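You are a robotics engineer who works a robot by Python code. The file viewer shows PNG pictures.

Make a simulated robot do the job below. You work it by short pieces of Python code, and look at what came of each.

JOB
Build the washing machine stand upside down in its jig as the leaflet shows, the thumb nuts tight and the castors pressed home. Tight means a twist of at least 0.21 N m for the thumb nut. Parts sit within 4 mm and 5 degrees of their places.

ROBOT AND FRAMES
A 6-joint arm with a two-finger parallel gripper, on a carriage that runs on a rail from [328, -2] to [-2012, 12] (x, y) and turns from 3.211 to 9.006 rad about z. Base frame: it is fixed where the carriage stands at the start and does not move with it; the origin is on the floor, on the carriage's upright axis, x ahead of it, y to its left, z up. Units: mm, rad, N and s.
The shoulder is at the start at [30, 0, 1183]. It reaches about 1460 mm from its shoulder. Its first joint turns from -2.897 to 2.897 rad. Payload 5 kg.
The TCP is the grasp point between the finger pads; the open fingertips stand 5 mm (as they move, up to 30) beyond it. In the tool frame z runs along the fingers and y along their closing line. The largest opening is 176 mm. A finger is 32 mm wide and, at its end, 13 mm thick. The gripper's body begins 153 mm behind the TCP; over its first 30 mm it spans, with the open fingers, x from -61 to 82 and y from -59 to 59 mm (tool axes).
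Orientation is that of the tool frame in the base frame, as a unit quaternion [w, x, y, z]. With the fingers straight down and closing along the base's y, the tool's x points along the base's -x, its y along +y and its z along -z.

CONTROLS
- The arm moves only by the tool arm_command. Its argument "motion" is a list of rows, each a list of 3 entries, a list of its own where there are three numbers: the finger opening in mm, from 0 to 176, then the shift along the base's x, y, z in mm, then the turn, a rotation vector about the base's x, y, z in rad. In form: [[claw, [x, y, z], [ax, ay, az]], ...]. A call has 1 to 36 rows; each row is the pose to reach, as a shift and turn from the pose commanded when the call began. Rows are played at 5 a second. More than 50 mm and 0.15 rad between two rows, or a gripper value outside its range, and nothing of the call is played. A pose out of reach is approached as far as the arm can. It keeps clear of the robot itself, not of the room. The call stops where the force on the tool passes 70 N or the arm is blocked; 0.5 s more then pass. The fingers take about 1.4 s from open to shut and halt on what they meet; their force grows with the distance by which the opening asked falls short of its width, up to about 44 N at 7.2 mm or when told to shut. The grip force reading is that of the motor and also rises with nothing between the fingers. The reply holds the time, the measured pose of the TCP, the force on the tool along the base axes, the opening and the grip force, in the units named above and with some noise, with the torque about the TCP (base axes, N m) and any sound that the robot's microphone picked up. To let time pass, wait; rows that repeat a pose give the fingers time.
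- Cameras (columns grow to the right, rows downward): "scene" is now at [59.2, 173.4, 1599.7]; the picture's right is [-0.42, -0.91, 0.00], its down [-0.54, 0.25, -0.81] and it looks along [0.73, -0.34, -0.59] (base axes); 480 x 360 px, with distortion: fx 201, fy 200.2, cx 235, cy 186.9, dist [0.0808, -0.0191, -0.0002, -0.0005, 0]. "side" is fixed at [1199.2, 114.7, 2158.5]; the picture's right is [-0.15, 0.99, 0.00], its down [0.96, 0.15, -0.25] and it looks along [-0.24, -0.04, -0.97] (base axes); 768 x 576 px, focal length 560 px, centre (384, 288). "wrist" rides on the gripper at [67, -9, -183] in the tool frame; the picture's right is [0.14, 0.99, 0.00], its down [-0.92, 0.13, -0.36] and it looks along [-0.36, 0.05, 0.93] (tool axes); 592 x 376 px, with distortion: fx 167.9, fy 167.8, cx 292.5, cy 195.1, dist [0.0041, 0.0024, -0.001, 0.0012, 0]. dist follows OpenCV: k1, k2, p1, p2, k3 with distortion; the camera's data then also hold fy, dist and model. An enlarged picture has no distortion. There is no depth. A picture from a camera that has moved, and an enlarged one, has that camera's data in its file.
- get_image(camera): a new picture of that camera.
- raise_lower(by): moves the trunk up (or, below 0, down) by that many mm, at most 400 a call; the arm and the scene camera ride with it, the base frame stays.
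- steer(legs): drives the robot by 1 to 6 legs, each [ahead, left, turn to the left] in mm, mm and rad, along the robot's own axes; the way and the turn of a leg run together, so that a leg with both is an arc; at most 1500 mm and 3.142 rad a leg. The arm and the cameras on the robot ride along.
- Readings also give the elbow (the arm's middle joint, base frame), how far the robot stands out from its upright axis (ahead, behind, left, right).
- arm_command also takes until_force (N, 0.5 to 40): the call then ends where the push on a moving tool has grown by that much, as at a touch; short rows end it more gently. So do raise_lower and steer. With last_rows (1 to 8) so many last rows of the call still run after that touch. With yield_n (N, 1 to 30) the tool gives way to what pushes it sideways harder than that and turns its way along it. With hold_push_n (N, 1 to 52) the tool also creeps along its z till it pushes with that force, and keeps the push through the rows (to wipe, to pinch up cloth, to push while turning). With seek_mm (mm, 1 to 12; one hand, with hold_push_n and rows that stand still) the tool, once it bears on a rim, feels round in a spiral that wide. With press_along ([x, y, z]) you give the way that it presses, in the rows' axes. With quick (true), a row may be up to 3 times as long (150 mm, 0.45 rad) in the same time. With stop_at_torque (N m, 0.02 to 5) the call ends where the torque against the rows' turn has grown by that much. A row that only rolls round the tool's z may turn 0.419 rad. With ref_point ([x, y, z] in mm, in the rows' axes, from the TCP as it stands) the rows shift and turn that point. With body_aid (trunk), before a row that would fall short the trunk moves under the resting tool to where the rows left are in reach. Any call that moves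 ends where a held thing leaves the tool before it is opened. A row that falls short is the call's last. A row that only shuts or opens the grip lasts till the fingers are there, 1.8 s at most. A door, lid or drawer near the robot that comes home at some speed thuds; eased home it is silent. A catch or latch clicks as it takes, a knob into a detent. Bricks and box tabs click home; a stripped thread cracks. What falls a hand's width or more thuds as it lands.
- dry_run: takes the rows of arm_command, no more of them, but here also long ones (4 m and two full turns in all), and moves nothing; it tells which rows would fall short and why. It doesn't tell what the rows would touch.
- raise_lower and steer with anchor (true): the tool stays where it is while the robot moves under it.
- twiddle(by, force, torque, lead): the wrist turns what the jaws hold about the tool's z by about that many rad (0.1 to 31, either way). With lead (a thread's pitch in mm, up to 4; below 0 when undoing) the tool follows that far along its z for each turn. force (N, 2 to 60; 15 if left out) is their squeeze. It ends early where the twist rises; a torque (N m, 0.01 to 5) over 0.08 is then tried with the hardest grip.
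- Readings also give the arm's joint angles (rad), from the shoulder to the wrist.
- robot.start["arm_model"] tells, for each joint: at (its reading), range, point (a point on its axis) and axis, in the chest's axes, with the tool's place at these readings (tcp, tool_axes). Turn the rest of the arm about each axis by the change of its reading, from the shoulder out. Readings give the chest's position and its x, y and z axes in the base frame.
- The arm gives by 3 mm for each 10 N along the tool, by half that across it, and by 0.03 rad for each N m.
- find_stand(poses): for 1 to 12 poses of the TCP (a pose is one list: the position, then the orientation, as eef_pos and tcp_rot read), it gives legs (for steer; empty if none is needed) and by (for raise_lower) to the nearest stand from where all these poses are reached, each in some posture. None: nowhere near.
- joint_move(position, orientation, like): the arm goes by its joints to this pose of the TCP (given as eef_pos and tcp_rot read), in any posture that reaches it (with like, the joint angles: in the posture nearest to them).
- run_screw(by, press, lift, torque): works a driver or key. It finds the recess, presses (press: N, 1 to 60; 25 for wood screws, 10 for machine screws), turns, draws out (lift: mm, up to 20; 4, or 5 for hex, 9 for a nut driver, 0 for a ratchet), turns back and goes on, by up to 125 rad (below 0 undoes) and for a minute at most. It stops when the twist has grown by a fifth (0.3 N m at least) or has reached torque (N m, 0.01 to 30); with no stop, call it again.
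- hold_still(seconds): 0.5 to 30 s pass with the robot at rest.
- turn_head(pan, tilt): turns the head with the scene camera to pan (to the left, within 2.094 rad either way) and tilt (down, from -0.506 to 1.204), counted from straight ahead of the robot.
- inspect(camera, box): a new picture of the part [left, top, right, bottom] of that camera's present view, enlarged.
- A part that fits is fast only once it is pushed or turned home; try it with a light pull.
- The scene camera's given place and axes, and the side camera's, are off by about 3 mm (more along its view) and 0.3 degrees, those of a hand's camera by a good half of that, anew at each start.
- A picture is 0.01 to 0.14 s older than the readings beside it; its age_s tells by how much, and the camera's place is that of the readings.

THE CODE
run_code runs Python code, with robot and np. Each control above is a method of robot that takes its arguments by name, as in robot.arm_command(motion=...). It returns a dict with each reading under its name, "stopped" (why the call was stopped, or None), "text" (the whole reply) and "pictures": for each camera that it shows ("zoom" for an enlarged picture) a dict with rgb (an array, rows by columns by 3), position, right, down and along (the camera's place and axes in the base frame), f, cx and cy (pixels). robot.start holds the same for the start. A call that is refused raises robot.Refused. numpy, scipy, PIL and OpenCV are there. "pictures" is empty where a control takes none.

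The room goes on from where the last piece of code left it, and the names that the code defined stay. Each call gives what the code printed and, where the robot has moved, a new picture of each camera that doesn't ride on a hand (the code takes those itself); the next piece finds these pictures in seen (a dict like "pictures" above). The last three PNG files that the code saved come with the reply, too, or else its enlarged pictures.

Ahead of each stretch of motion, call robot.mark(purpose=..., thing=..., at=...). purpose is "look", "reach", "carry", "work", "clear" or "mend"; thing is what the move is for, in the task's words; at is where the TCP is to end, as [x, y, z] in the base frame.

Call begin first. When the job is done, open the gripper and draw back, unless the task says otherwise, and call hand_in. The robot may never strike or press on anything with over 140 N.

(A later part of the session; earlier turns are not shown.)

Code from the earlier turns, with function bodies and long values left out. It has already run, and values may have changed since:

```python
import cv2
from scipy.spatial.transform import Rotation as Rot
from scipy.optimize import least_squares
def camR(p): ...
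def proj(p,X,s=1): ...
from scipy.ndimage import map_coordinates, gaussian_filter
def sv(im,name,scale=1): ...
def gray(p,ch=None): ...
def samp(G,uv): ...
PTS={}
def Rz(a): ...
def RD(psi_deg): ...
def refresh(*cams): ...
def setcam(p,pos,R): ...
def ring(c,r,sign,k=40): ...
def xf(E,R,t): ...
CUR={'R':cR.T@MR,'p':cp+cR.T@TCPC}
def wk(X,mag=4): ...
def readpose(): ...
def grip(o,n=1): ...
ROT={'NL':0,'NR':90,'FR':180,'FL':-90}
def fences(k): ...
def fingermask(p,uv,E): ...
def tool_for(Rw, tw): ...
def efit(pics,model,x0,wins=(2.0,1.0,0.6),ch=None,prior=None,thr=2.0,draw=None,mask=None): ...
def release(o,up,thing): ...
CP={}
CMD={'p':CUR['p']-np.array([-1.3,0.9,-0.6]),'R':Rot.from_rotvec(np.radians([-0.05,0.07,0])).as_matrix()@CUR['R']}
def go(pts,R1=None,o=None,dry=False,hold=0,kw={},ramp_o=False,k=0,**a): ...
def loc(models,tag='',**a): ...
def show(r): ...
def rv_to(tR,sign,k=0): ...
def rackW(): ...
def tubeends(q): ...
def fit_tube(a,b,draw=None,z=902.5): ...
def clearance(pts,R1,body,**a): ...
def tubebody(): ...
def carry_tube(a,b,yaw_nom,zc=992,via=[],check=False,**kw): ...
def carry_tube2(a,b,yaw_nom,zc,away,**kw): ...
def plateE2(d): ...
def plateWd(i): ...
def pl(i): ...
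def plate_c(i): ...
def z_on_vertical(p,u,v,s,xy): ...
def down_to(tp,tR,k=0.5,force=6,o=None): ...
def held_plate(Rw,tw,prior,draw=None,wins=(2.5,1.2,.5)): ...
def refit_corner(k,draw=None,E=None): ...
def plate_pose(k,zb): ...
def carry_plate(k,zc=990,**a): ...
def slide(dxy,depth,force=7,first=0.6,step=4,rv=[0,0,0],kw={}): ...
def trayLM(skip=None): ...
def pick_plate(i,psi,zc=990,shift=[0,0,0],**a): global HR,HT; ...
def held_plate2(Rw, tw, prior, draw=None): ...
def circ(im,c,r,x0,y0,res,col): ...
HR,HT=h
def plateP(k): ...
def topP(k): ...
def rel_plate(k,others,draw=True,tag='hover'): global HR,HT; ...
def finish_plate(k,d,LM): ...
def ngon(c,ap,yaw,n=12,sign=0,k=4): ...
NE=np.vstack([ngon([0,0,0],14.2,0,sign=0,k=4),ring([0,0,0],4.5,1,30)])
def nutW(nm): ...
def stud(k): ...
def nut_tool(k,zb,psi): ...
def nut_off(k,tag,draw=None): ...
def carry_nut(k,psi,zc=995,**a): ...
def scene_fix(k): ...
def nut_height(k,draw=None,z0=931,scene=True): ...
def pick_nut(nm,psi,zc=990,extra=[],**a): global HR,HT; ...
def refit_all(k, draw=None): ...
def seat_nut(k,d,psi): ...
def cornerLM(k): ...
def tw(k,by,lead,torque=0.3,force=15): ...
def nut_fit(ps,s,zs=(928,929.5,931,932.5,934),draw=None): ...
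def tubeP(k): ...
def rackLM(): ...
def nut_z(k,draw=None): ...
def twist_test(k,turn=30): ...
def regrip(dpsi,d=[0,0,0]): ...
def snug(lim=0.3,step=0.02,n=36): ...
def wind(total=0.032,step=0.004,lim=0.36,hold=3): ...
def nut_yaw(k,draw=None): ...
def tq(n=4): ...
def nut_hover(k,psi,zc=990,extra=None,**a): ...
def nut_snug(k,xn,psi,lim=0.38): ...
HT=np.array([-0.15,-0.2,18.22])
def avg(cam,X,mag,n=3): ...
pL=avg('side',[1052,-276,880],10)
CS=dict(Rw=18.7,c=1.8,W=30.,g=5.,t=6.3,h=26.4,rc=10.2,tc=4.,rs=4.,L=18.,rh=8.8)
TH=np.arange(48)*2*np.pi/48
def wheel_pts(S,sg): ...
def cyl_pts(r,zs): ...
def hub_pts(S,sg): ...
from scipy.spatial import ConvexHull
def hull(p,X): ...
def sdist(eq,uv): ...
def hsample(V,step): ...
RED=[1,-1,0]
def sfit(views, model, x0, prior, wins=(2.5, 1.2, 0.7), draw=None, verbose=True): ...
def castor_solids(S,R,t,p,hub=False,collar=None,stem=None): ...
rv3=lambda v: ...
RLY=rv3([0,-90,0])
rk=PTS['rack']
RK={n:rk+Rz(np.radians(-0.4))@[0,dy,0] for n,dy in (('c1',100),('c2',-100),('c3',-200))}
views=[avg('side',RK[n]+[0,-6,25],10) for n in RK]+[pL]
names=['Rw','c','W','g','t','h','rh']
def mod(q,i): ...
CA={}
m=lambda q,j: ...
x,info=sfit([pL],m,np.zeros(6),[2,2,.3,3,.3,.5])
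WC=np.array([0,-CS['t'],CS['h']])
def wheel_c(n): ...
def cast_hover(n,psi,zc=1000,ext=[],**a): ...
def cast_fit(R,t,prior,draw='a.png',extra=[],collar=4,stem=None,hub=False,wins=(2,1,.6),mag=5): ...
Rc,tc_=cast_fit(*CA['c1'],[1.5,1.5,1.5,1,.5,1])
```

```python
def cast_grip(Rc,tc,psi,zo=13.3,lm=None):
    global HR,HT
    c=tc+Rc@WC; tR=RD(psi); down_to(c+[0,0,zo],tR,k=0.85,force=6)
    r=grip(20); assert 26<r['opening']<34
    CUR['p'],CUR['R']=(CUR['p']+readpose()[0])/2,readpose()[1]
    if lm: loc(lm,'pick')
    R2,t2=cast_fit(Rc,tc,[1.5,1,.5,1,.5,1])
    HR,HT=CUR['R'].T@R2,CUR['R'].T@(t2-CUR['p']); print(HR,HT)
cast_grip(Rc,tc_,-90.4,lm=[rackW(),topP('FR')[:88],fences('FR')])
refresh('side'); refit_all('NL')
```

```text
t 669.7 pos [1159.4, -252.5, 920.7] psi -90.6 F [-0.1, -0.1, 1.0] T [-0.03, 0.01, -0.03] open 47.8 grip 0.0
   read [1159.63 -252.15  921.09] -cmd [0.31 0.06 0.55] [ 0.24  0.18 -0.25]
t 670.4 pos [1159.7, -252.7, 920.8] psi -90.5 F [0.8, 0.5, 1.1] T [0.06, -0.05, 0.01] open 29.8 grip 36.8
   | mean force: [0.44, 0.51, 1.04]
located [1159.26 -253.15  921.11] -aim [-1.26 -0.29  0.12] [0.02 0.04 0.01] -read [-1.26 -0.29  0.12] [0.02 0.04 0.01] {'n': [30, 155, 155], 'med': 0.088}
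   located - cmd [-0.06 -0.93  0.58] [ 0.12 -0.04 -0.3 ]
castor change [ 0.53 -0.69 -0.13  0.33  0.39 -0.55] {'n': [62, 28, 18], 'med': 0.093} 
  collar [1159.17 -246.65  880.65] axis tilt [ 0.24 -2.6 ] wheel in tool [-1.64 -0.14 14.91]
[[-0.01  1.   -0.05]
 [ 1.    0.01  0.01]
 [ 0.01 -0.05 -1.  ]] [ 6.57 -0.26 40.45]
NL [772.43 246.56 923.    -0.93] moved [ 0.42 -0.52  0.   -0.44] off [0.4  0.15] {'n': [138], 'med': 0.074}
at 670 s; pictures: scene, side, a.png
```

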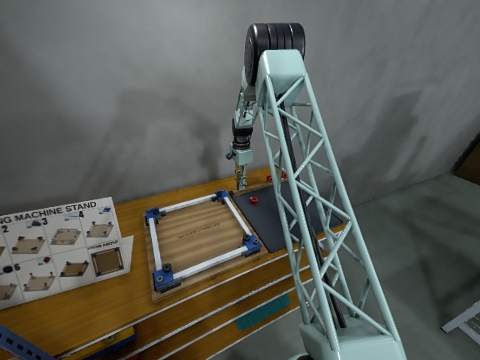

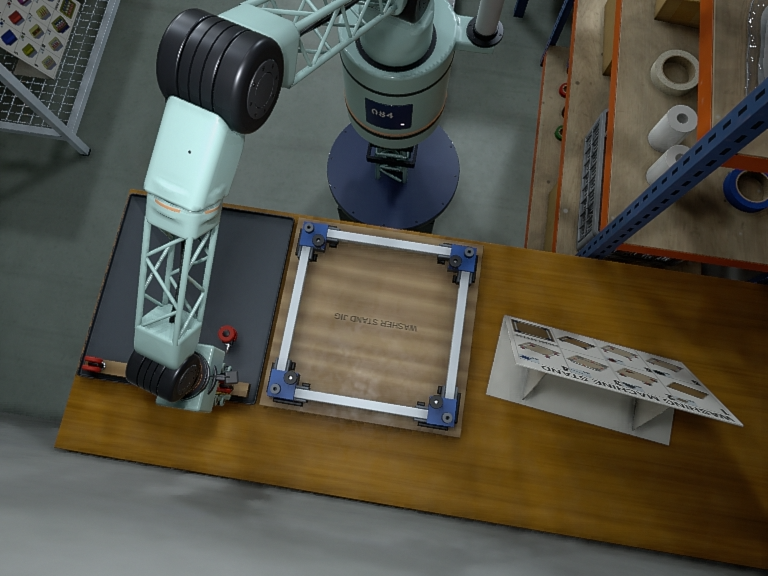

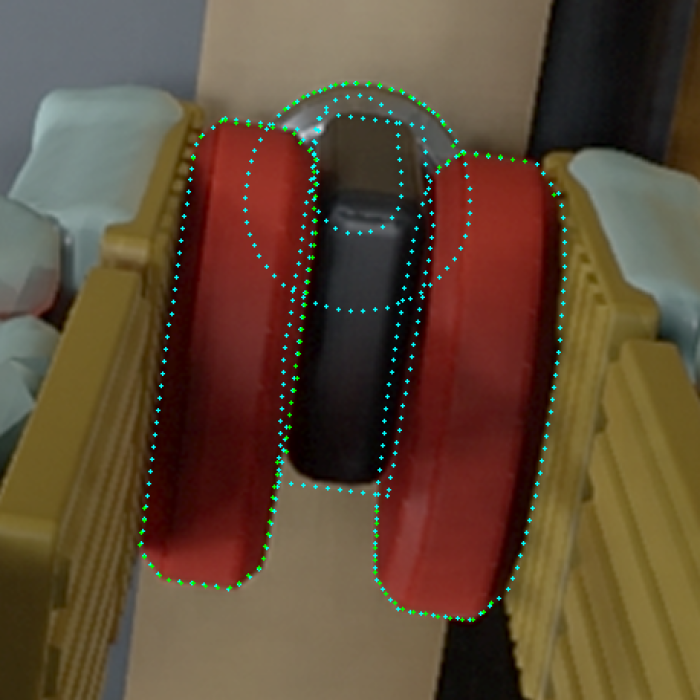

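```python
def cast_goal(k,gap): return Rz(np.radians(ROT[k]-0.4)),np.array([CP[k][0],CP[k][1],923+CS['L']+gap])
def cast_carry(k,zc=1025,gap=4,sign=None,**a):
    tp,tR=tool_for(*cast_goal(k,gap)); p0=CMD['p']
    robot.mark(purpose='carry',thing='castor',at=(tp-[0,0,gap+10]).round().tolist())
    if sign: a['rv']=rv_to(tR,sign)
    go([[p0[0],p0[1],zc],[tp[0],tp[1],zc],tp],tR,span=(0.08,0.92),**a)
def cast_now(): return CUR['R']@HR,CUR['p']+CUR['R']@HT
cast_carry('NL')
loc(cornerLM('NL'),'hover')
R2,t2=cast_fit(*cast_now(),[1,.5,.5,1,.5,1]); print('tip - boss',t2+R2@[0,0,-18]-CP['NL'][:3])
refresh('scene','side')
ps=avg('scene',CP['NL'][:3]+[0,0,18],10,2); pd=avg('side',CP['NL'][:3]+[0,0,18],10,2)
sv(np.hstack([cv2.resize((255*(q['rgb']/255.)**.7).astype(np.uint8),(800,600),interpolation=cv2.INTER_CUBIC) for q in (ps,pd)]),'b.png')
```

```text
t 674.7 pos [767.9, 241.3, 984.7] psi -90.4 F [-0.7, 0.5, -0.6] T [0.06, -0.02, 0.0] open 29.8 grip 36.7
   read [769.15 241.71 985.42] -cmd [-3.26 -0.19 -0.3 ] [ 0.15  0.01 -0.47]
located [769.27 241.73 986.29] -aim [0.13 0.03 0.88] [ 0.01 -0.03  0.03] -read [0.13 0.03 0.88] [ 0.01 -0.03  0.03] {'n': [67, 70, 34], 'med': 0.148}
   located - cmd [-3.13 -0.16  0.58] [ 0.16 -0.02 -0.44]
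castor change [-0.   -0.15 -0.33 -1.31 -0.15  0.2 ] {'n': [57, 31, 15], 'med': 0.086} 
  collar [769.38 245.76 945.1 ] axis tilt [-0.15  1.15] wheel in tool [-1.77 -0.14 15.25]
tip - boss [-3.01 -1.16  4.11]
at 675 s; pictures: scene, side, a.png, b.png
```

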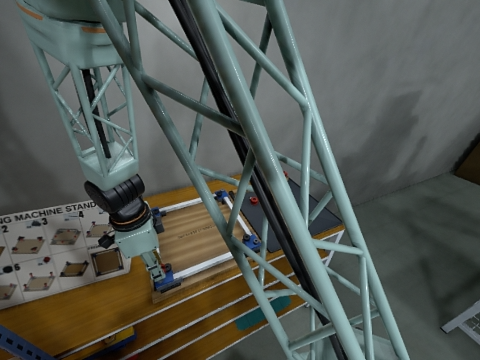

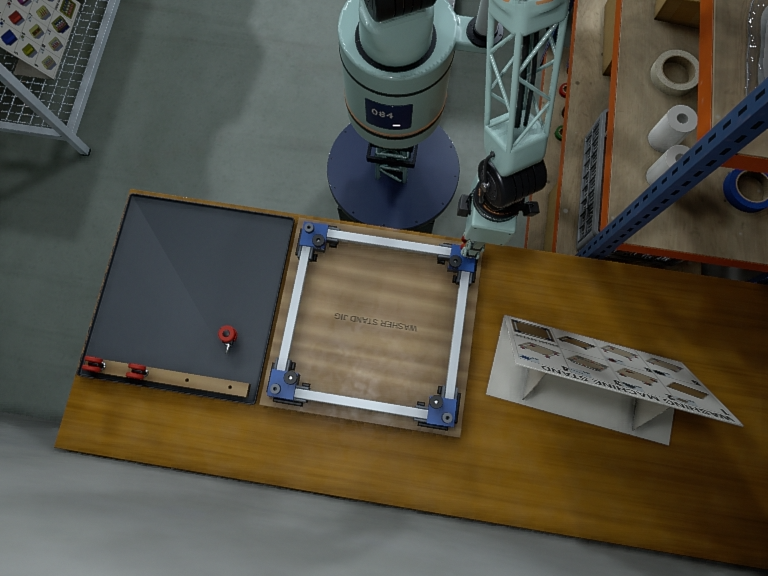

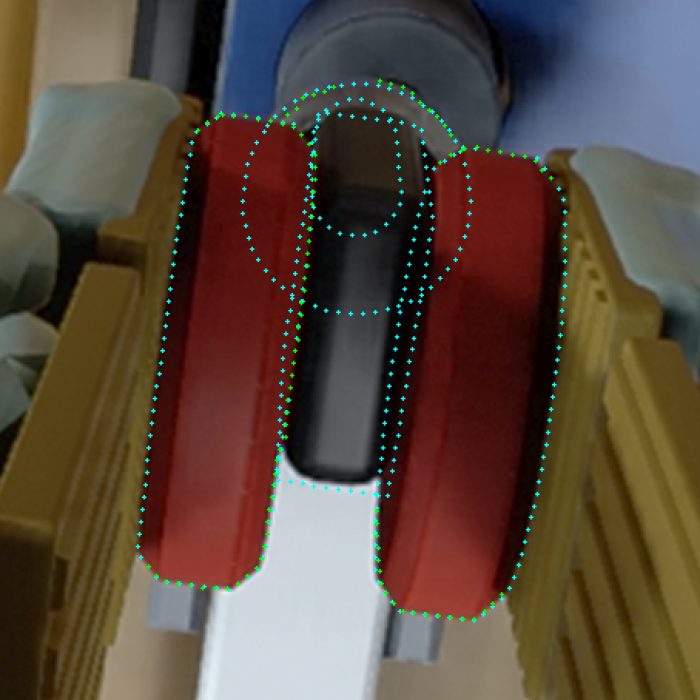

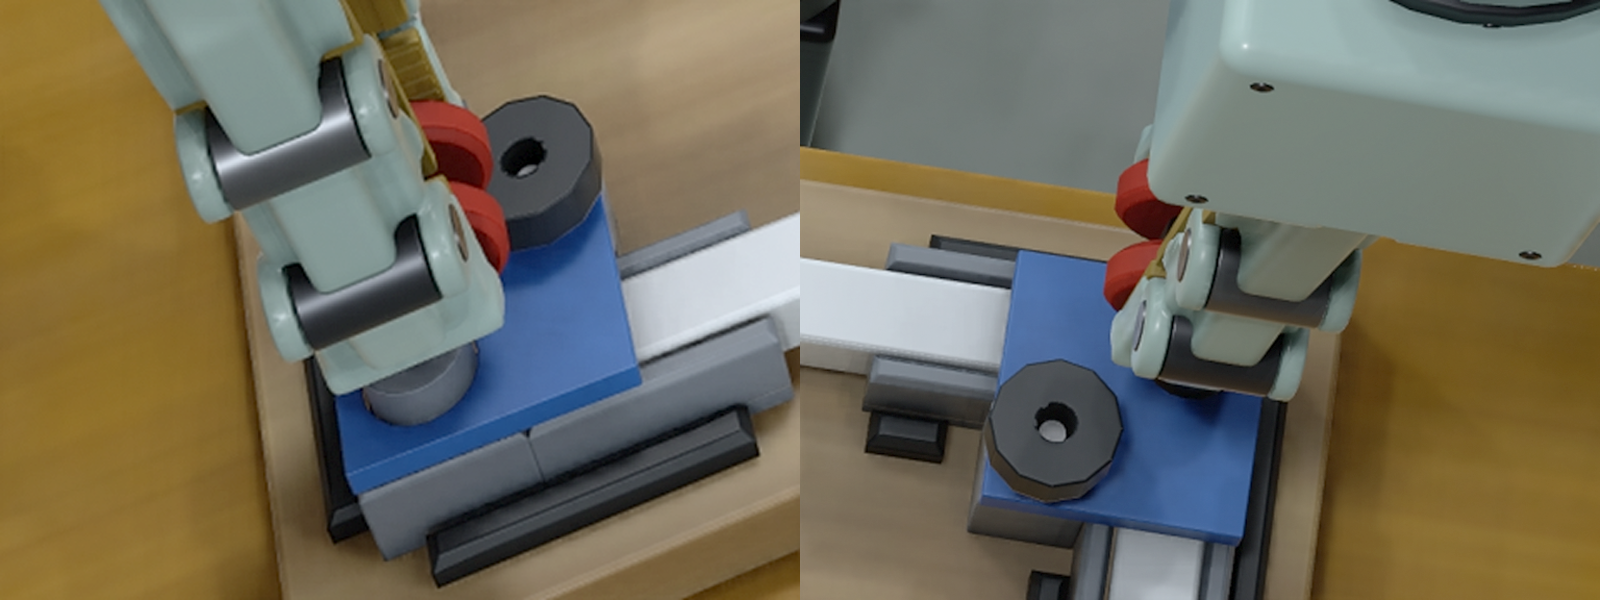

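```python
def held_turn(v):
    global HR,HT
    c=HT+HR@WC; HR=HR@rv3(v); HT=c-HR@WC
held_turn([-0.4,-0.2,0.2]); HT=HT+[-0.05,0,0.15]
def tip_off(k,tag,draw=None):
    loc(cornerLM(k),tag,draw=draw); R,t=cast_now(); d=t+R@[0,0,-CS['L']]-CP[k][:3]; print('tip - boss',d,'tilt',np.degrees(R[:2,2])); return d
def boss_chk(k,draw=None):
    # the boss rim and plate alone, as seen from the hand
    pw=wk(CP[k][:3],6); pw['rgb']=np.mean([pw['rgb']]+[wk(CP[k][:3],6)['rgb'] for i in range(2)],0).round().astype(np.uint8)
    R,t=cast_now(); hs=[hull(pw,s['X'])[1] for s in castor_solids(CS,R,t,pw)]
    def msk(p,uv,E):
        ok=fingermask(p,uv,E)
        for e in hs: ok&=sdist(e,uv)>5
        return ok
    E=topP(k)[:88]
    x,info=efit([pw],lambda q:xf(E,np.eye(3),[q[0],q[1],0]),[0,0],wins=(1.2,.8,.5),thr=1.5,mask=msk,draw=[draw] if draw else None); print('boss seen at',x,info); return x
tp,tR=tool_for(*cast_goal('NL',1.5)); down_to(tp,tR,k=0.9,force=4)
d=tip_off('NL','align'); b=boss_chk('NL','a.png')
```

```text
t 675.7 pos [772.0, 240.8, 981.5] psi -89.8 F [-1.9, 1.1, 0.3] T [0.03, 0.12, 0.0] open 29.8 grip 36.2
   read [772.74 242.19 982.23] -cmd [-2.55  0.2  -0.63] [-0.08  0.01 -0.2 ]
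located [773.72 242.1  982.38] -aim [ 0.98 -0.09  0.16] [-0.    0.02  0.06] -read [ 0.98 -0.09  0.16] [-0.    0.02  0.06] {'n': [55, 61, 92], 'med': 0.165}
   located - cmd [-1.57  0.1  -0.47] [-0.08  0.02 -0.13]
tip - boss [1.19 0.02 0.49] tilt [0.04 0.23]
boss seen at [ 0.25 -0.76] {'n': [17], 'med': 0.08}
at 676 s; pictures: scene, side, a.png
```

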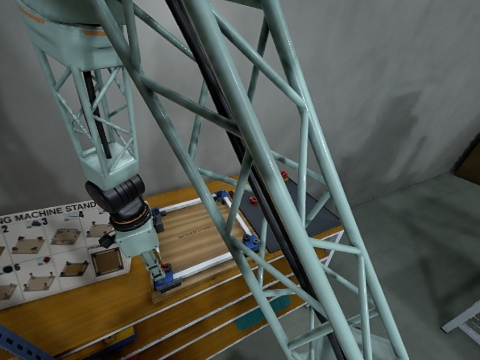

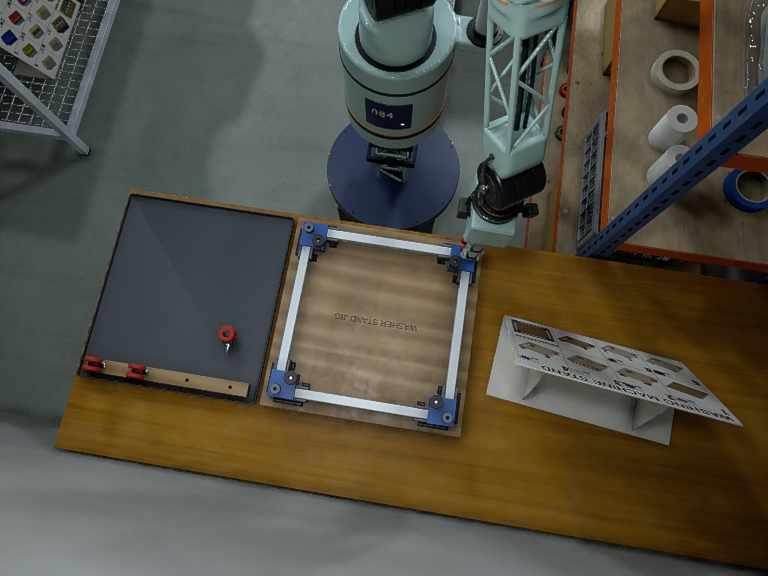

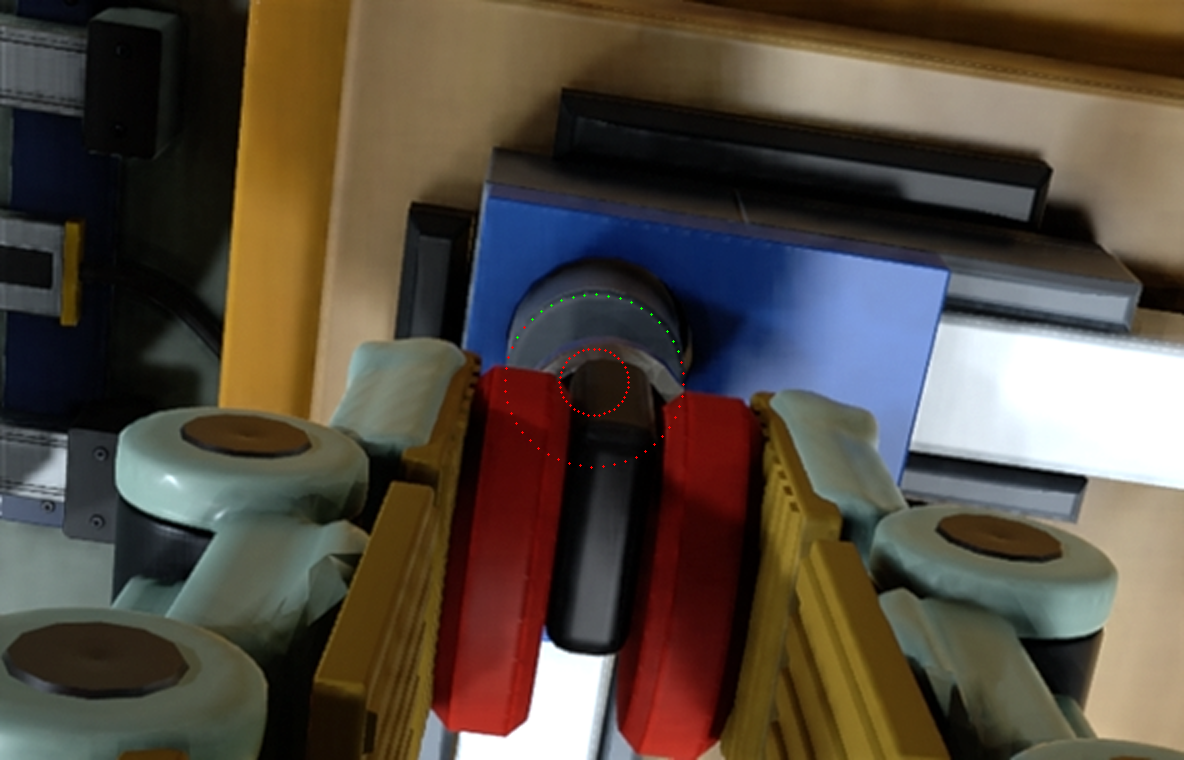

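```python
robot.mark(purpose='work',thing='castor',at=[773,242,964])
r=slide([-0.9,0.1],20,force=8,first=0.6,step=3)
d=tip_off('NL','down')
R2,t2=cast_fit(*cast_now(),[1,.5,1,1,.5,1])
```

```text
t 678.0 pos [772.4, 241.1, 965.4] psi -89.8 F [-3.7, -0.5, 1.1] T [0.55, 0.04, 0.04] open 29.8 grip 37.1
   | heard: snap
   | stopped in row 8: the force on the tool changed by as much as was asked; the commanded pose now lies on the row's line, as far along as the tool got
   read [773.15 241.24 965.72] -cmd [-1.24 -0.86  2.86] [ 0.58 -0.1  -0.06]
   went down 16.66844248830671
located [773.1  241.55 965.  ] -aim [-0.05  0.31 -0.71] [ 0.    0.11 -0.04] -read [-0.05  0.31 -0.71] [ 0.    0.11 -0.04] {'n': [45, 50, 87], 'med': 0.119}
   located - cmd [-1.28 -0.55 -0.71] [ 0.58  0.   -0.1 ]
tip - boss [  0.6    0.15 -16.84] tilt [ 0.01 -0.44]
castor change [-0.03 -0.1  -0.14 -0.7   0.18 -0.04] {'n': [57, 30, 8], 'med': 0.059} 
  collar [772.93 246.16 923.93] axis tilt [0.2  0.26] wheel in tool [-1.79 -0.16 15.2 ]
at 678 s; pictures: scene, side, a.png
```

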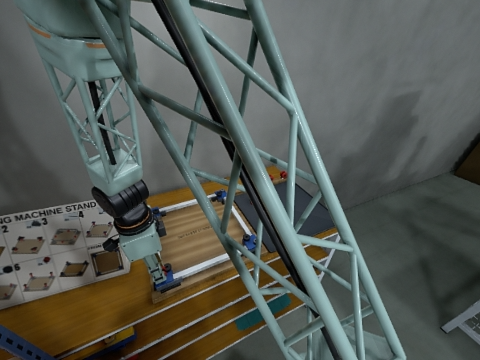

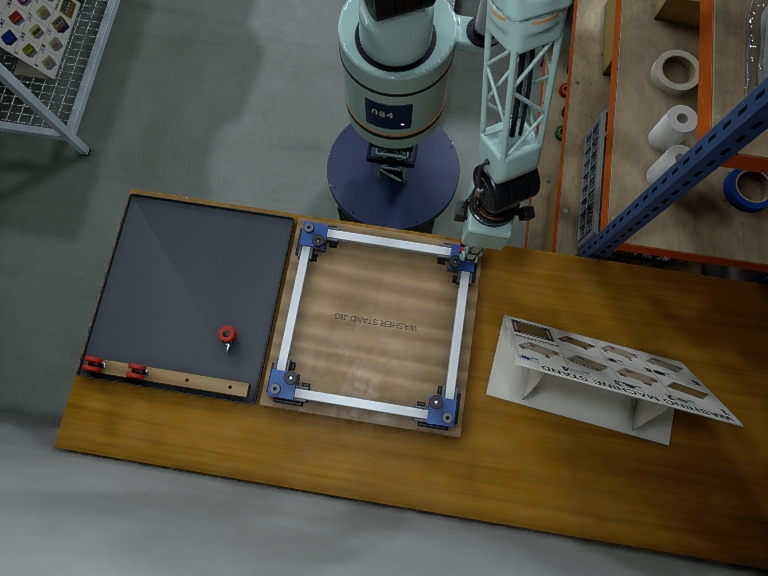

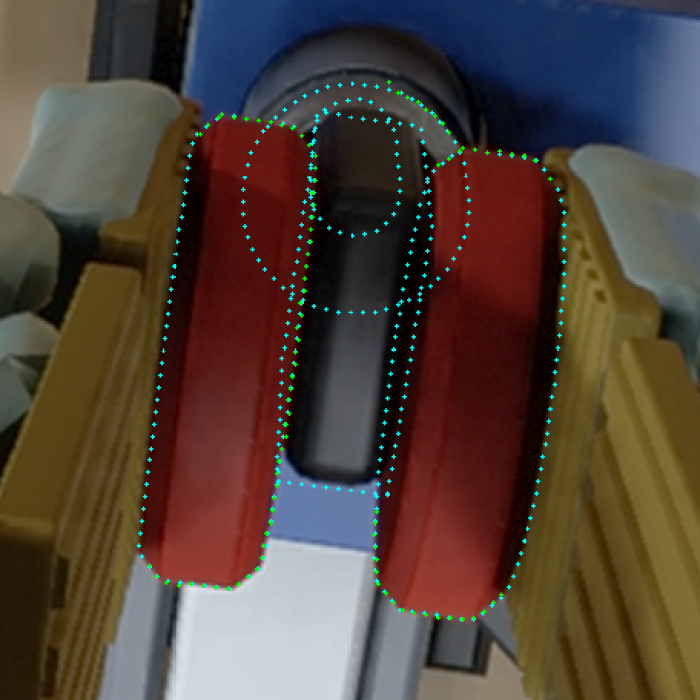

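```python
z0=CUR['p'][2]
r=robot.arm_command(motion=[[20,[0,0,-2.0*(i+1)],[0.012*min(1,(i+1)/2),0,0]] for i in range(5)],until_force=17); show(r)
CMD['R']=Rot.from_rotvec([0.012,0,0]).as_matrix()@CMD['R']
CUR['p'],CUR['R']=readpose(); d=tip_off('NL','press'); CMD['p'][2]=CUR['p'][2]
r=robot.arm_command(motion=[[20,[0,0,1.2*(i+1)],[0,0,0]] for i in range(8)],until_force=5+max(0,r['contact_force'][2])); show(r)
CUR['p'],CUR['R']=readpose(); d=tip_off('NL','pull'); CMD['p'][2]=CUR['p'][2]
R2,t2=cast_fit(*cast_now(),[1,.5,1,1,.5,1])
```

```text
t 679.4 pos [772.2, 241.3, 964.4] psi -89.8 F [-2.0, -0.8, 0.3] T [0.34, 0.14, 0.0] open 29.8 grip 36.7
   | stopped in row 5: the force on the tool changed by as much as was asked; the commanded pose now lies on the row's line, as far along as the tool got
located [773.14 240.93 964.51] -aim [ 0.32 -0.29 -0.73] [-0.04  0.07  0.01] -read [ 0.32 -0.29 -0.73] [-0.04  0.07  0.01] {'n': [50, 49, 87], 'med': 0.135}
   located - cmd [-1.24 -1.17 -1.2 ] [ 0.63  0.06 -0.12]
tip - boss [  0.58   0.29 -17.26] tilt [ 0.07 -1.18]
t 680.7 pos [772.2, 241.5, 964.4] psi -90.0 F [-0.6, -4.7, -2.4] T [0.3, 0.03, 0.0] open 29.8 grip 37.0
   | stopped in row 4: the force on the tool changed by as much as was asked; the commanded pose now lies on the row's line, as far along as the tool got
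located [773.1  241.07 964.44] -aim [-0.39  0.4  -0.3 ] [0.01 0.06 0.04] -read [-0.39  0.4  -0.3 ] [0.01 0.06 0.04] {'n': [53, 48, 89], 'med': 0.156}
   located - cmd [-1.29 -1.03 -0.07] [ 0.45 -0.03 -0.15]
tip - boss [  0.63   0.24 -17.34] tilt [-0.02 -0.99]
castor change [-0.04 -0.17 -0.02 -0.14  0.17 -0.06] {'n': [57, 30, 9], 'med': 0.057} 
  collar [772.95 246.25 923.61] axis tilt [ 0.15 -0.85] wheel in tool [-1.86 -0.17 15.08]
at 681 s; pictures: scene, side, a.png
```

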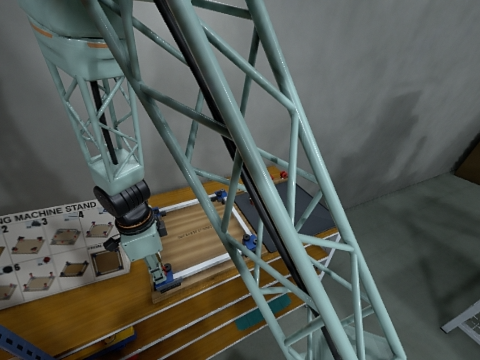

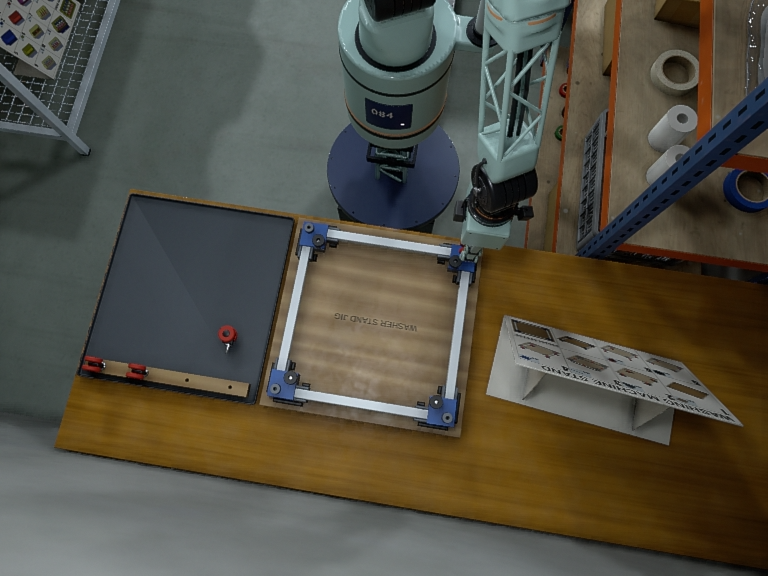

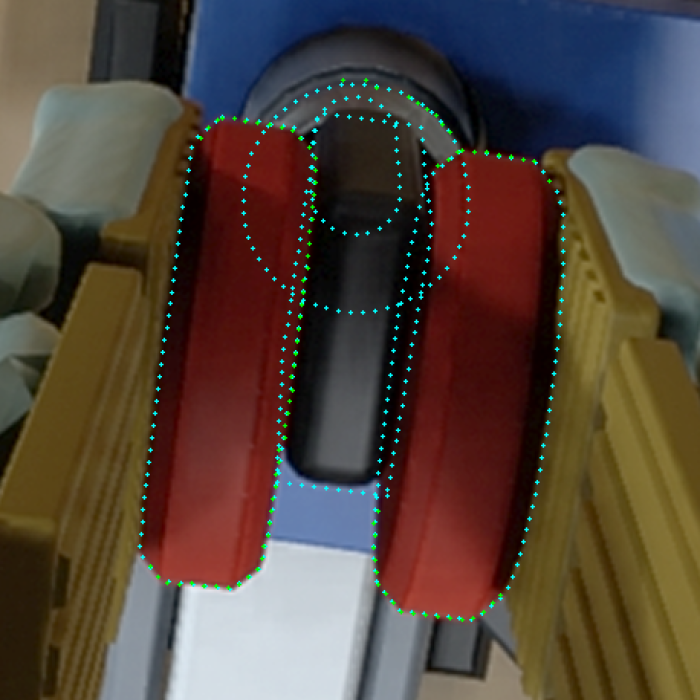

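```python
def holeW(n): return ring(RK[n],4.4,1,30)
def cast_hover(n,psi,z1=1042,zc=1000,**a):
    c=wheel_c(n); p0=CMD['p']
    robot.mark(purpose='reach',thing='castor',at=[round(c[0]),round(c[1]),round(c[2]+13)])
    go([[p0[0],p0[1],z1],[c[0],c[1],zc],[c[0],c[1],c[2]+27]],RD(psi),o=48,span=(0.08,0.9),**a)
for n in ('c2','c3'): CA[n]=(rv3([1.8,0,-0.35]),RK[n]+[-0.1,-0.1,1.3])
release(48,70,'castor')
cast_hover('c2',-90.4)
loc([rackW(),holeW('c1')],'hover')
Rc,tc_=cast_fit(*CA['c2'],[1.5,1.5,1.0,.7,.5,1])
refresh('scene','side')
ps=avg('scene',CP['NL'][:3]+[0,0,15],10,2); pd=avg('side',CP['NL'][:3]+[0,0,15],10,2)
sv(np.hstack([cv2.resize((255*(q['rgb']/255.)**.7).astype(np.uint8),(800,600),interpolation=cv2.INTER_CUBIC) for q in (ps,pd)]),'b.png')
```

```text
t 681.6 pos [772.1, 241.5, 964.4] psi -89.8 F [0.1, 0.3, 0.0] T [0.01, -0.02, 0.03] open 47.9 grip 0.0
   | mean force: [0.08, -0.63, -0.19]
t 686.6 pos [1155.6, -455.3, 931.6] psi -90.6 F [-0.2, 0.4, -0.1] T [-0.01, 0.01, -0.01] open 48.6 grip 0.0
   read [1156.37 -454.42  932.94] -cmd [-0.79 -0.21 -0.35] [ 0.05 -0.14 -0.21]
located [1156.45 -454.15  932.83] -aim [ 0.08  0.26 -0.11] [-0. -0. -0.] -read [ 0.08  0.26 -0.11] [-0. -0. -0.] {'n': [27], 'med': 0.065}
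   located - cmd [-0.72  0.05 -0.46] [ 0.05 -0.14 -0.21]
castor change [ 0.    0.25 -0.99  0.42 -0.1  -0.13] {'n': [92, 65, 17], 'med': 0.081} 
  collar [1157.28 -445.92  879.7 ] axis tilt [-0.11 -2.22] wheel in tool [ 0.22  0.65 27.53]
at 687 s; pictures: scene, side, a.png, b.png
```

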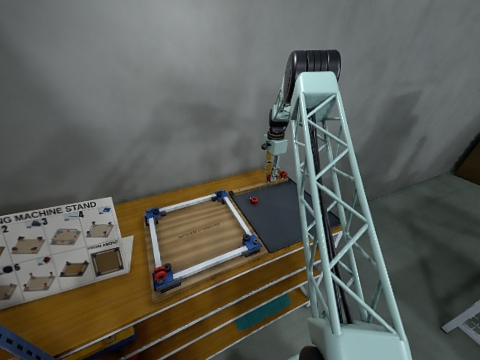

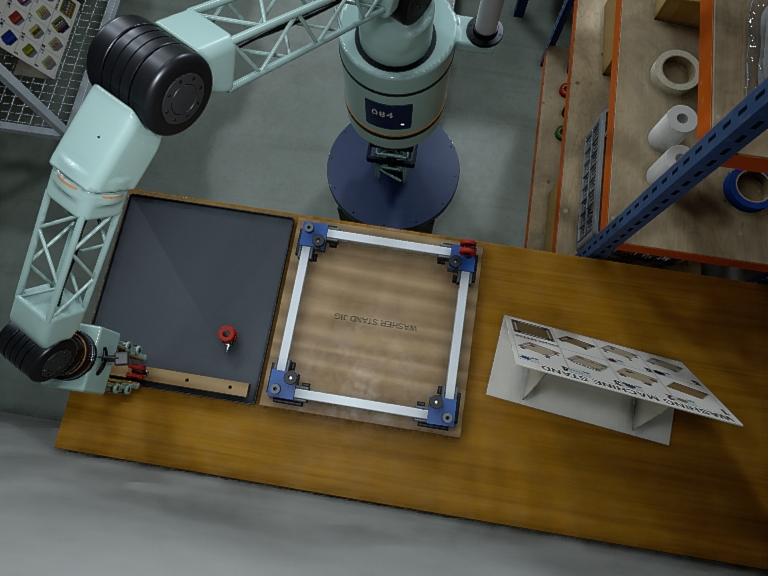

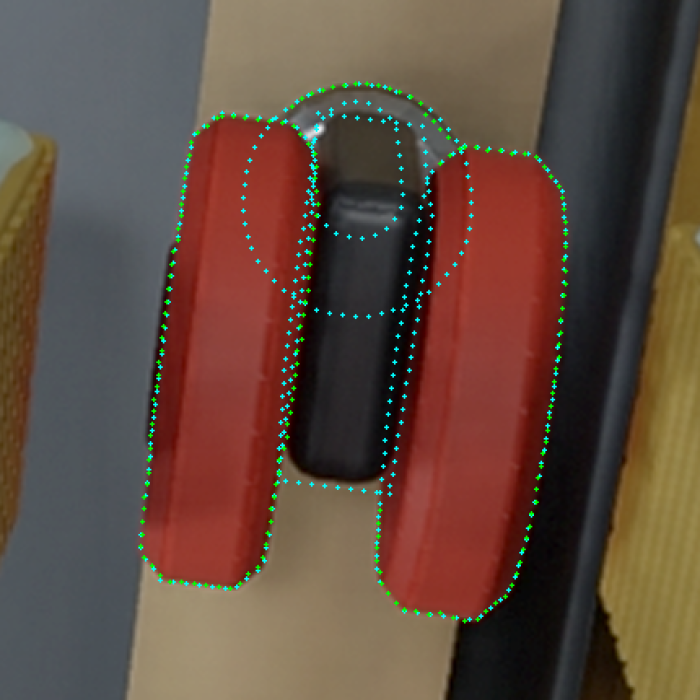

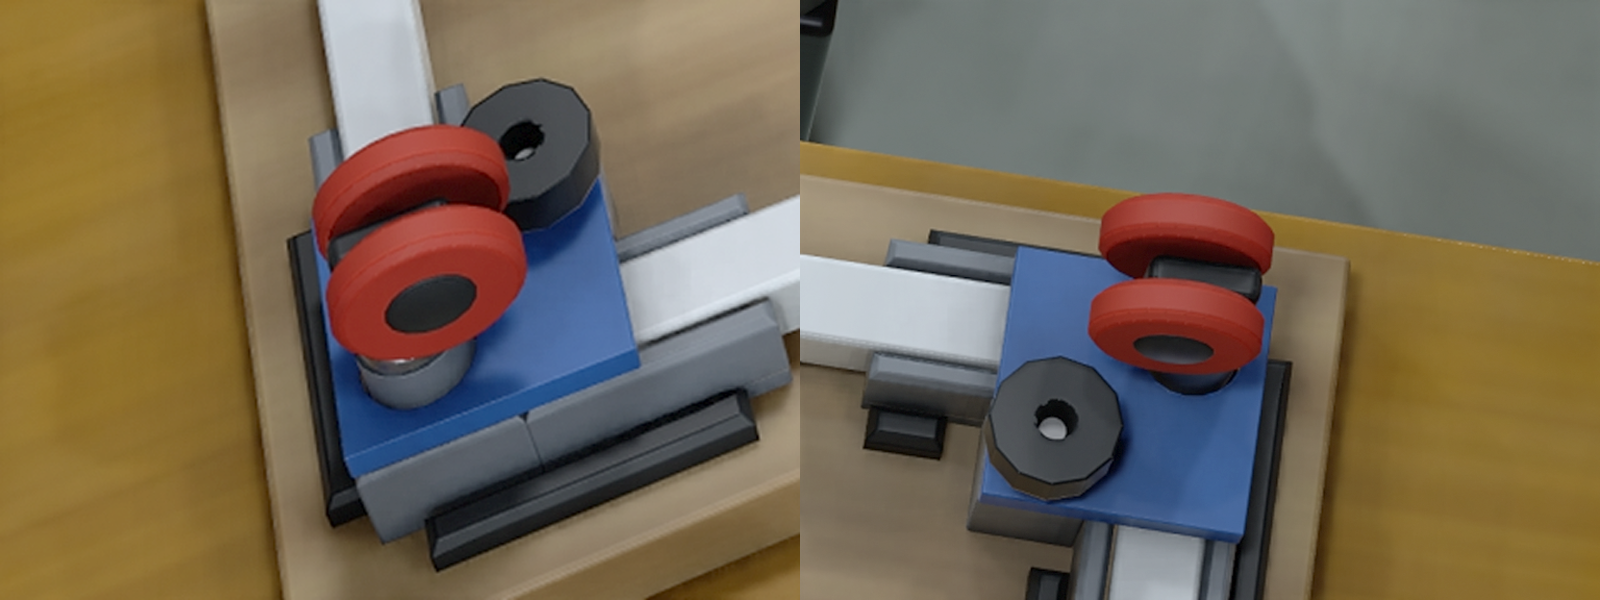

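```python
def seated(k,draw='b.png',cams=('side','scene')):
    vs=[]
    for cam in cams:
        p=avg(cam,CP[k][:3]+[0,0,15],9,2); s=stud(k)
        E=np.vstack([xf(NE,np.eye(3),[s[0],s[1],929.9])[48:],fences(k),plateP(k)])
        if cam=='scene':
            x,info=efit([p],lambda q:xf(E,np.eye(3),q[0]*p['right']+q[1]*p['down']),[0,0],wins=(2,1,.5),thr=2,mask=fingermask); print('scene shift',x,info)
            p=setcam(p,p['position']-x[0]*p['right']-x[1]*p['down'],camR(p))
        vs.append(p)
    R0_,t0=cast_goal(k,-18); c=t0+R0_@WC
    def pose(q):
        R2=R0_@rv3(q[3:]); return R2,c+R0_@q[:3]-R2@WC
    x,info=sfit(vs,lambda q,j:castor_solids(CS,*pose(q),vs[j],hub=True),np.zeros(6),[2,2,2 if len(vs)>1 else .05,.01,2,3],draw=draw)
    print(k,'wheel centre off nominal (castor axes)',x[:3],'turn',x[4:],info); return x
refit_all('NL'); x=seated('NL')
```

```text
NL [773.32 247.51 923.    -1.69] moved [ 0.89  0.96  0.   -0.76] off [1.29 1.11] {'n': [72], 'med': 0.166}
scene shift [ 0.56 -0.06] {'n': [109], 'med': 0.152}
NL wheel centre off nominal (castor axes) [-0.36 -1.65  0.26] turn [-0.23  0.46] {'n': [76, 64, 41, 67, 64, 43], 'med': 0.079}
at 687 s; pictures: b.png
```

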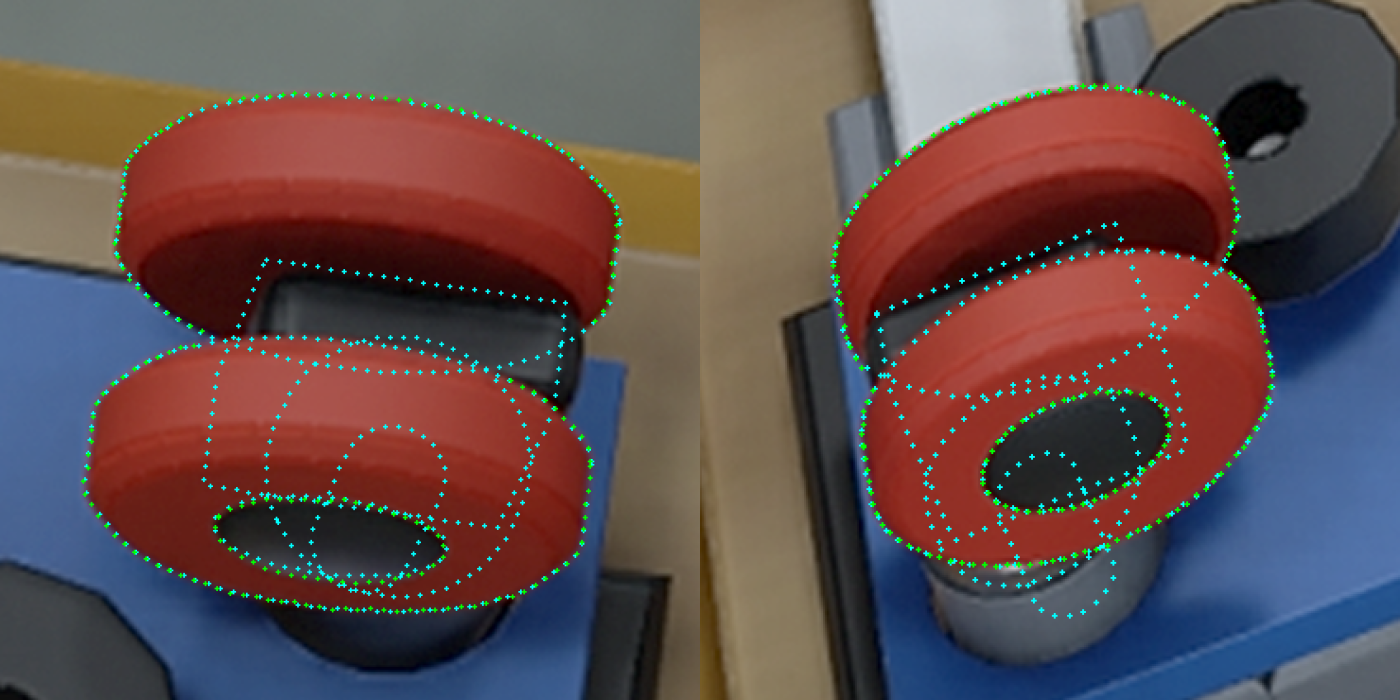

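```python
CP['NL']=np.array([772.6,246.6,923,-0.93])
CS.update(t=7.45,h=26.2); WC=np.array([0,-CS['t'],CS['h']])
refit_all('NR')
Rc,tc_=cast_fit(rv3([1.2,0,-0.4]),tc_,[1.5,1.5,1.0,.7,.5,1],draw=None)
cast_grip(Rc,tc_,-90.4,lm=[rackW(),holeW('c1')])
cast_carry('NR')
d=tip_off('NR','hover'); b=boss_chk('NR','b.png')
R2,t2=cast_fit(*cast_now(),[1,.5,.5,1,.5,1])
```

```text
NR [ 769.44 -132.77  923.     89.32] moved [ 0.01  0.08 -0.   -0.06] off [0.04 0.82] {'n': [139], 'med': 0.093}
castor change [-0.03 -0.09 -0.57 -0.2  -0.14 -0.05] {'n': [92, 66, 18], 'med': 0.083} 
  collar [1157.31 -446.09  879.09] axis tilt [-0.14 -1.  ] wheel in tool [ 0.14  0.67 27.67]
t 687.7 pos [1157.0, -455.1, 919.1] psi -90.6 F [-1.1, -0.3, -0.2] T [0.0, -0.01, -0.01] open 48.6 grip 0.1
   read [1157.44 -455.    920.04] -cmd [-0.36 -0.96  1.19] [-0.06 -0.37 -0.32]
t 688.5 pos [1157.0, -455.0, 919.0] psi -90.6 F [0.7, -0.1, 0.4] T [0.02, 0.0, 0.0] open 29.5 grip 35.3
   | mean force: [0.23, 0.11, 0.15]
located [1156.71 -454.11  919.96] -aim [-1.24  0.77 -0.09] [0.   0.01 0.02] -read [-1.24  0.77 -0.09] [0.   0.01 0.02] {'n': [29], 'med': 0.099}
   located - cmd [-1.09 -0.07  1.11] [ 0.23 -0.02 -0.35]
castor change [-0.8  -0.5   0.12  0.34 -0.11 -0.36] {'n': [61, 39, 18], 'med': 0.132} 
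  collar [1156.6  -446.43  879.25] axis tilt [-0.25 -1.34] wheel in tool [-0.43 -0.29 14.69]
[[-0.    1.   -0.02]
 [ 1.    0.   -0.01]
 [-0.01 -0.02 -1.  ]] [ 7.54 -0.11 40.74]
t 692.3 pos [775.4, -132.7, 988.1] psi -0.3 F [0.3, -0.6, -1.0] T [0.07, 0.1, 0.01] open 29.5 grip 34.9
   read [ 776.15 -131.84  987.69] -cmd [-0.01  0.6   1.81] [ 0.07  0.37 -0.22]
located [ 776.87 -131.83  988.45] -aim [0.72 0.01 0.76] [ 0.01  0.01 -0.05] -read [0.72 0.01 0.76] [ 0.01  0.01 -0.05] {'n': [65, 71, 31], 'med': 0.166}
   located - cmd [0.71 0.61 2.57] [ 0.09  0.38 -0.27]
tip - boss [0.32 0.73 6.61] tilt [ 0.38 -0.09]
boss seen at [-1.96 -0.14] {'n': [21], 'med': 0.118}
castor change [-0.01  0.08  0.07 -2.42 -0.17 -0.18] {'n': [56, 39, 13], 'med': 0.089} 
  collar [ 770.91 -131.99  947.39] axis tilt [-2.05 -0.22] wheel in tool [-0.35 -0.31 14.62]
at 692 s; pictures: scene, side, b.png, a.png
```

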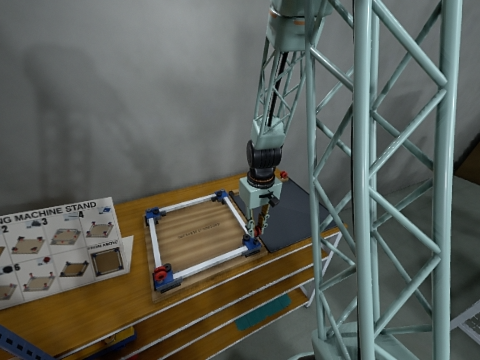

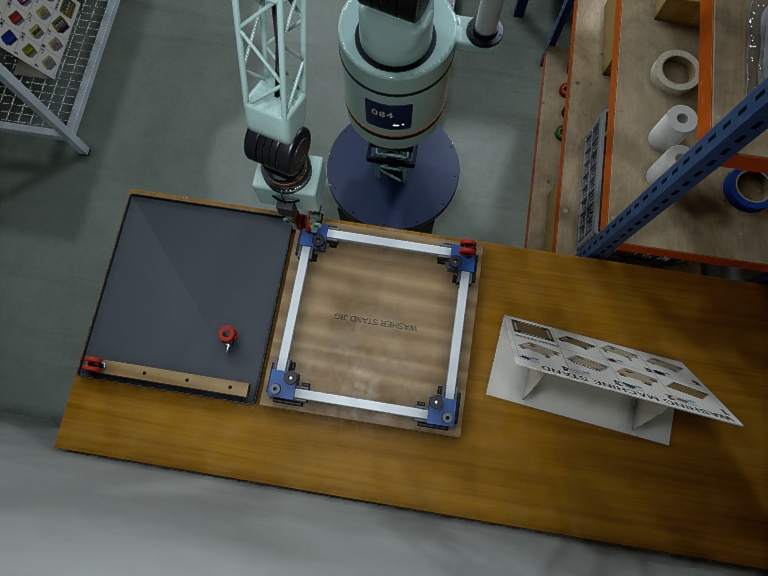

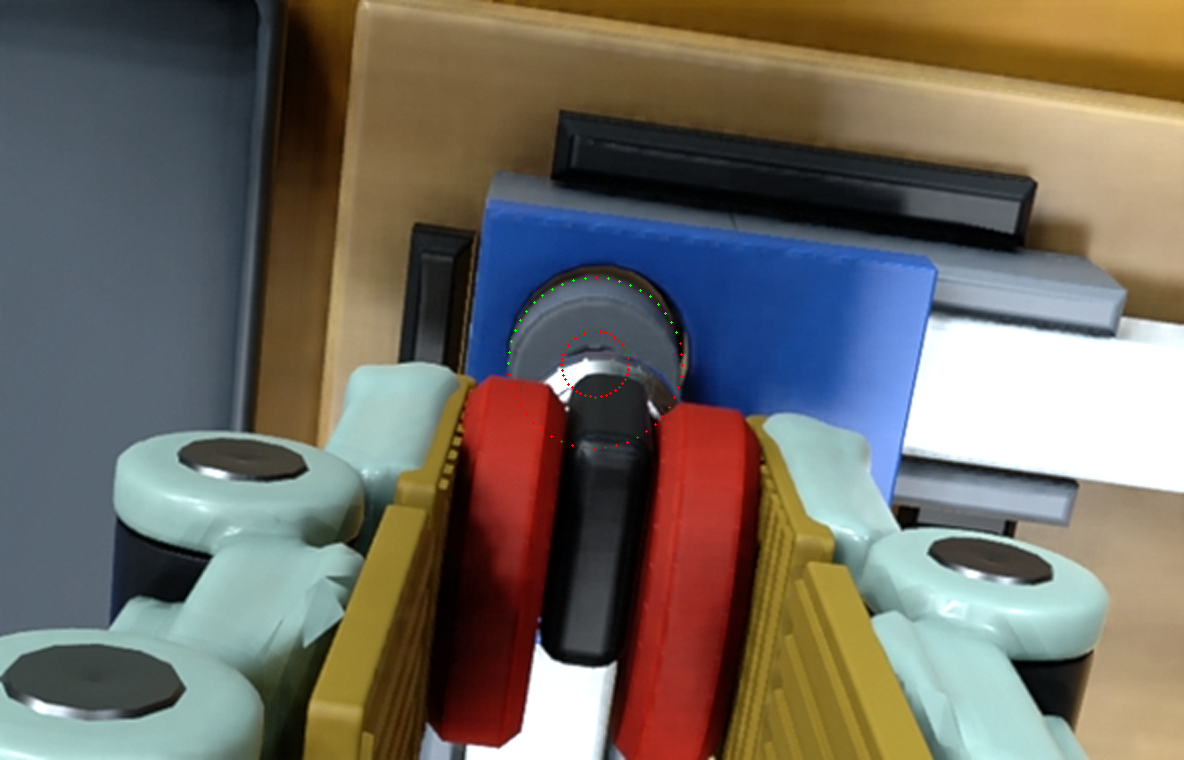

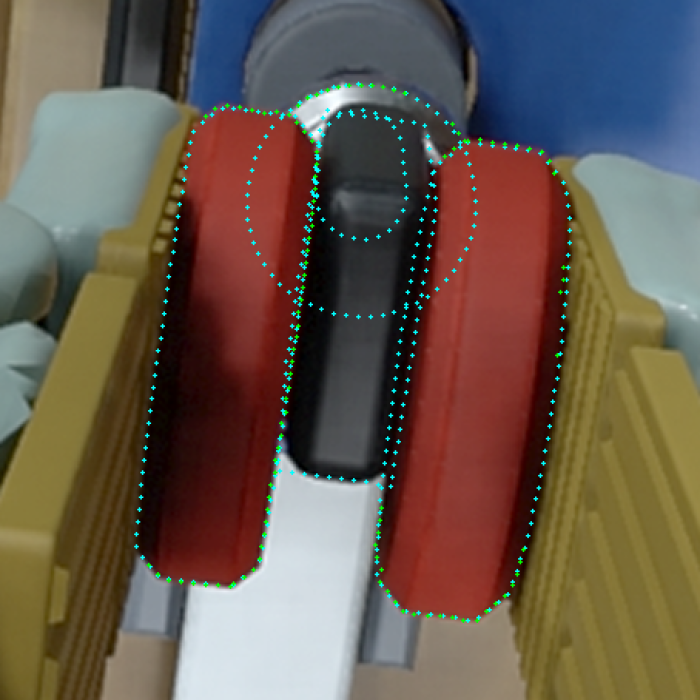

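```python
refresh('scene','side')
k='NR'; R,t=cast_now()
def overlay(p,k,sc=2):
    R,t=cast_now(); im=cv2.resize((255*(p['rgb']/255.)**.7).astype(np.uint8),None,fx=sc,fy=sc,interpolation=cv2.INTER_CUBIC)
    for s in castor_solids(CS,R,t,p)[:4]:
        uv,_=hsample(hull(p,s['X'])[0],4)
        for u,v in uv: cv2.circle(im,(int(round(sc*u+.5)),int(round(sc*v+.5))),1,(0,255,255),-1)
    for u,v in proj(p,np.vstack([ring(CP[k][:3],11,0,40),ring(CP[k][:3],4.2,0,20)])[:,:3]): cv2.circle(im,(int(round(sc*u+.5)),int(round(sc*v+.5))),1,(255,255,0),-1)
    return im
ps=avg('scene',CP[k][:3]+[0,0,18],10,2); pw=wk(CP[k][:3],6)
sv(overlay(ps,k),'a.png'); sv(overlay(pw,k),'b.png')
```

```text
at 692 s; pictures: a.png, b.png
```

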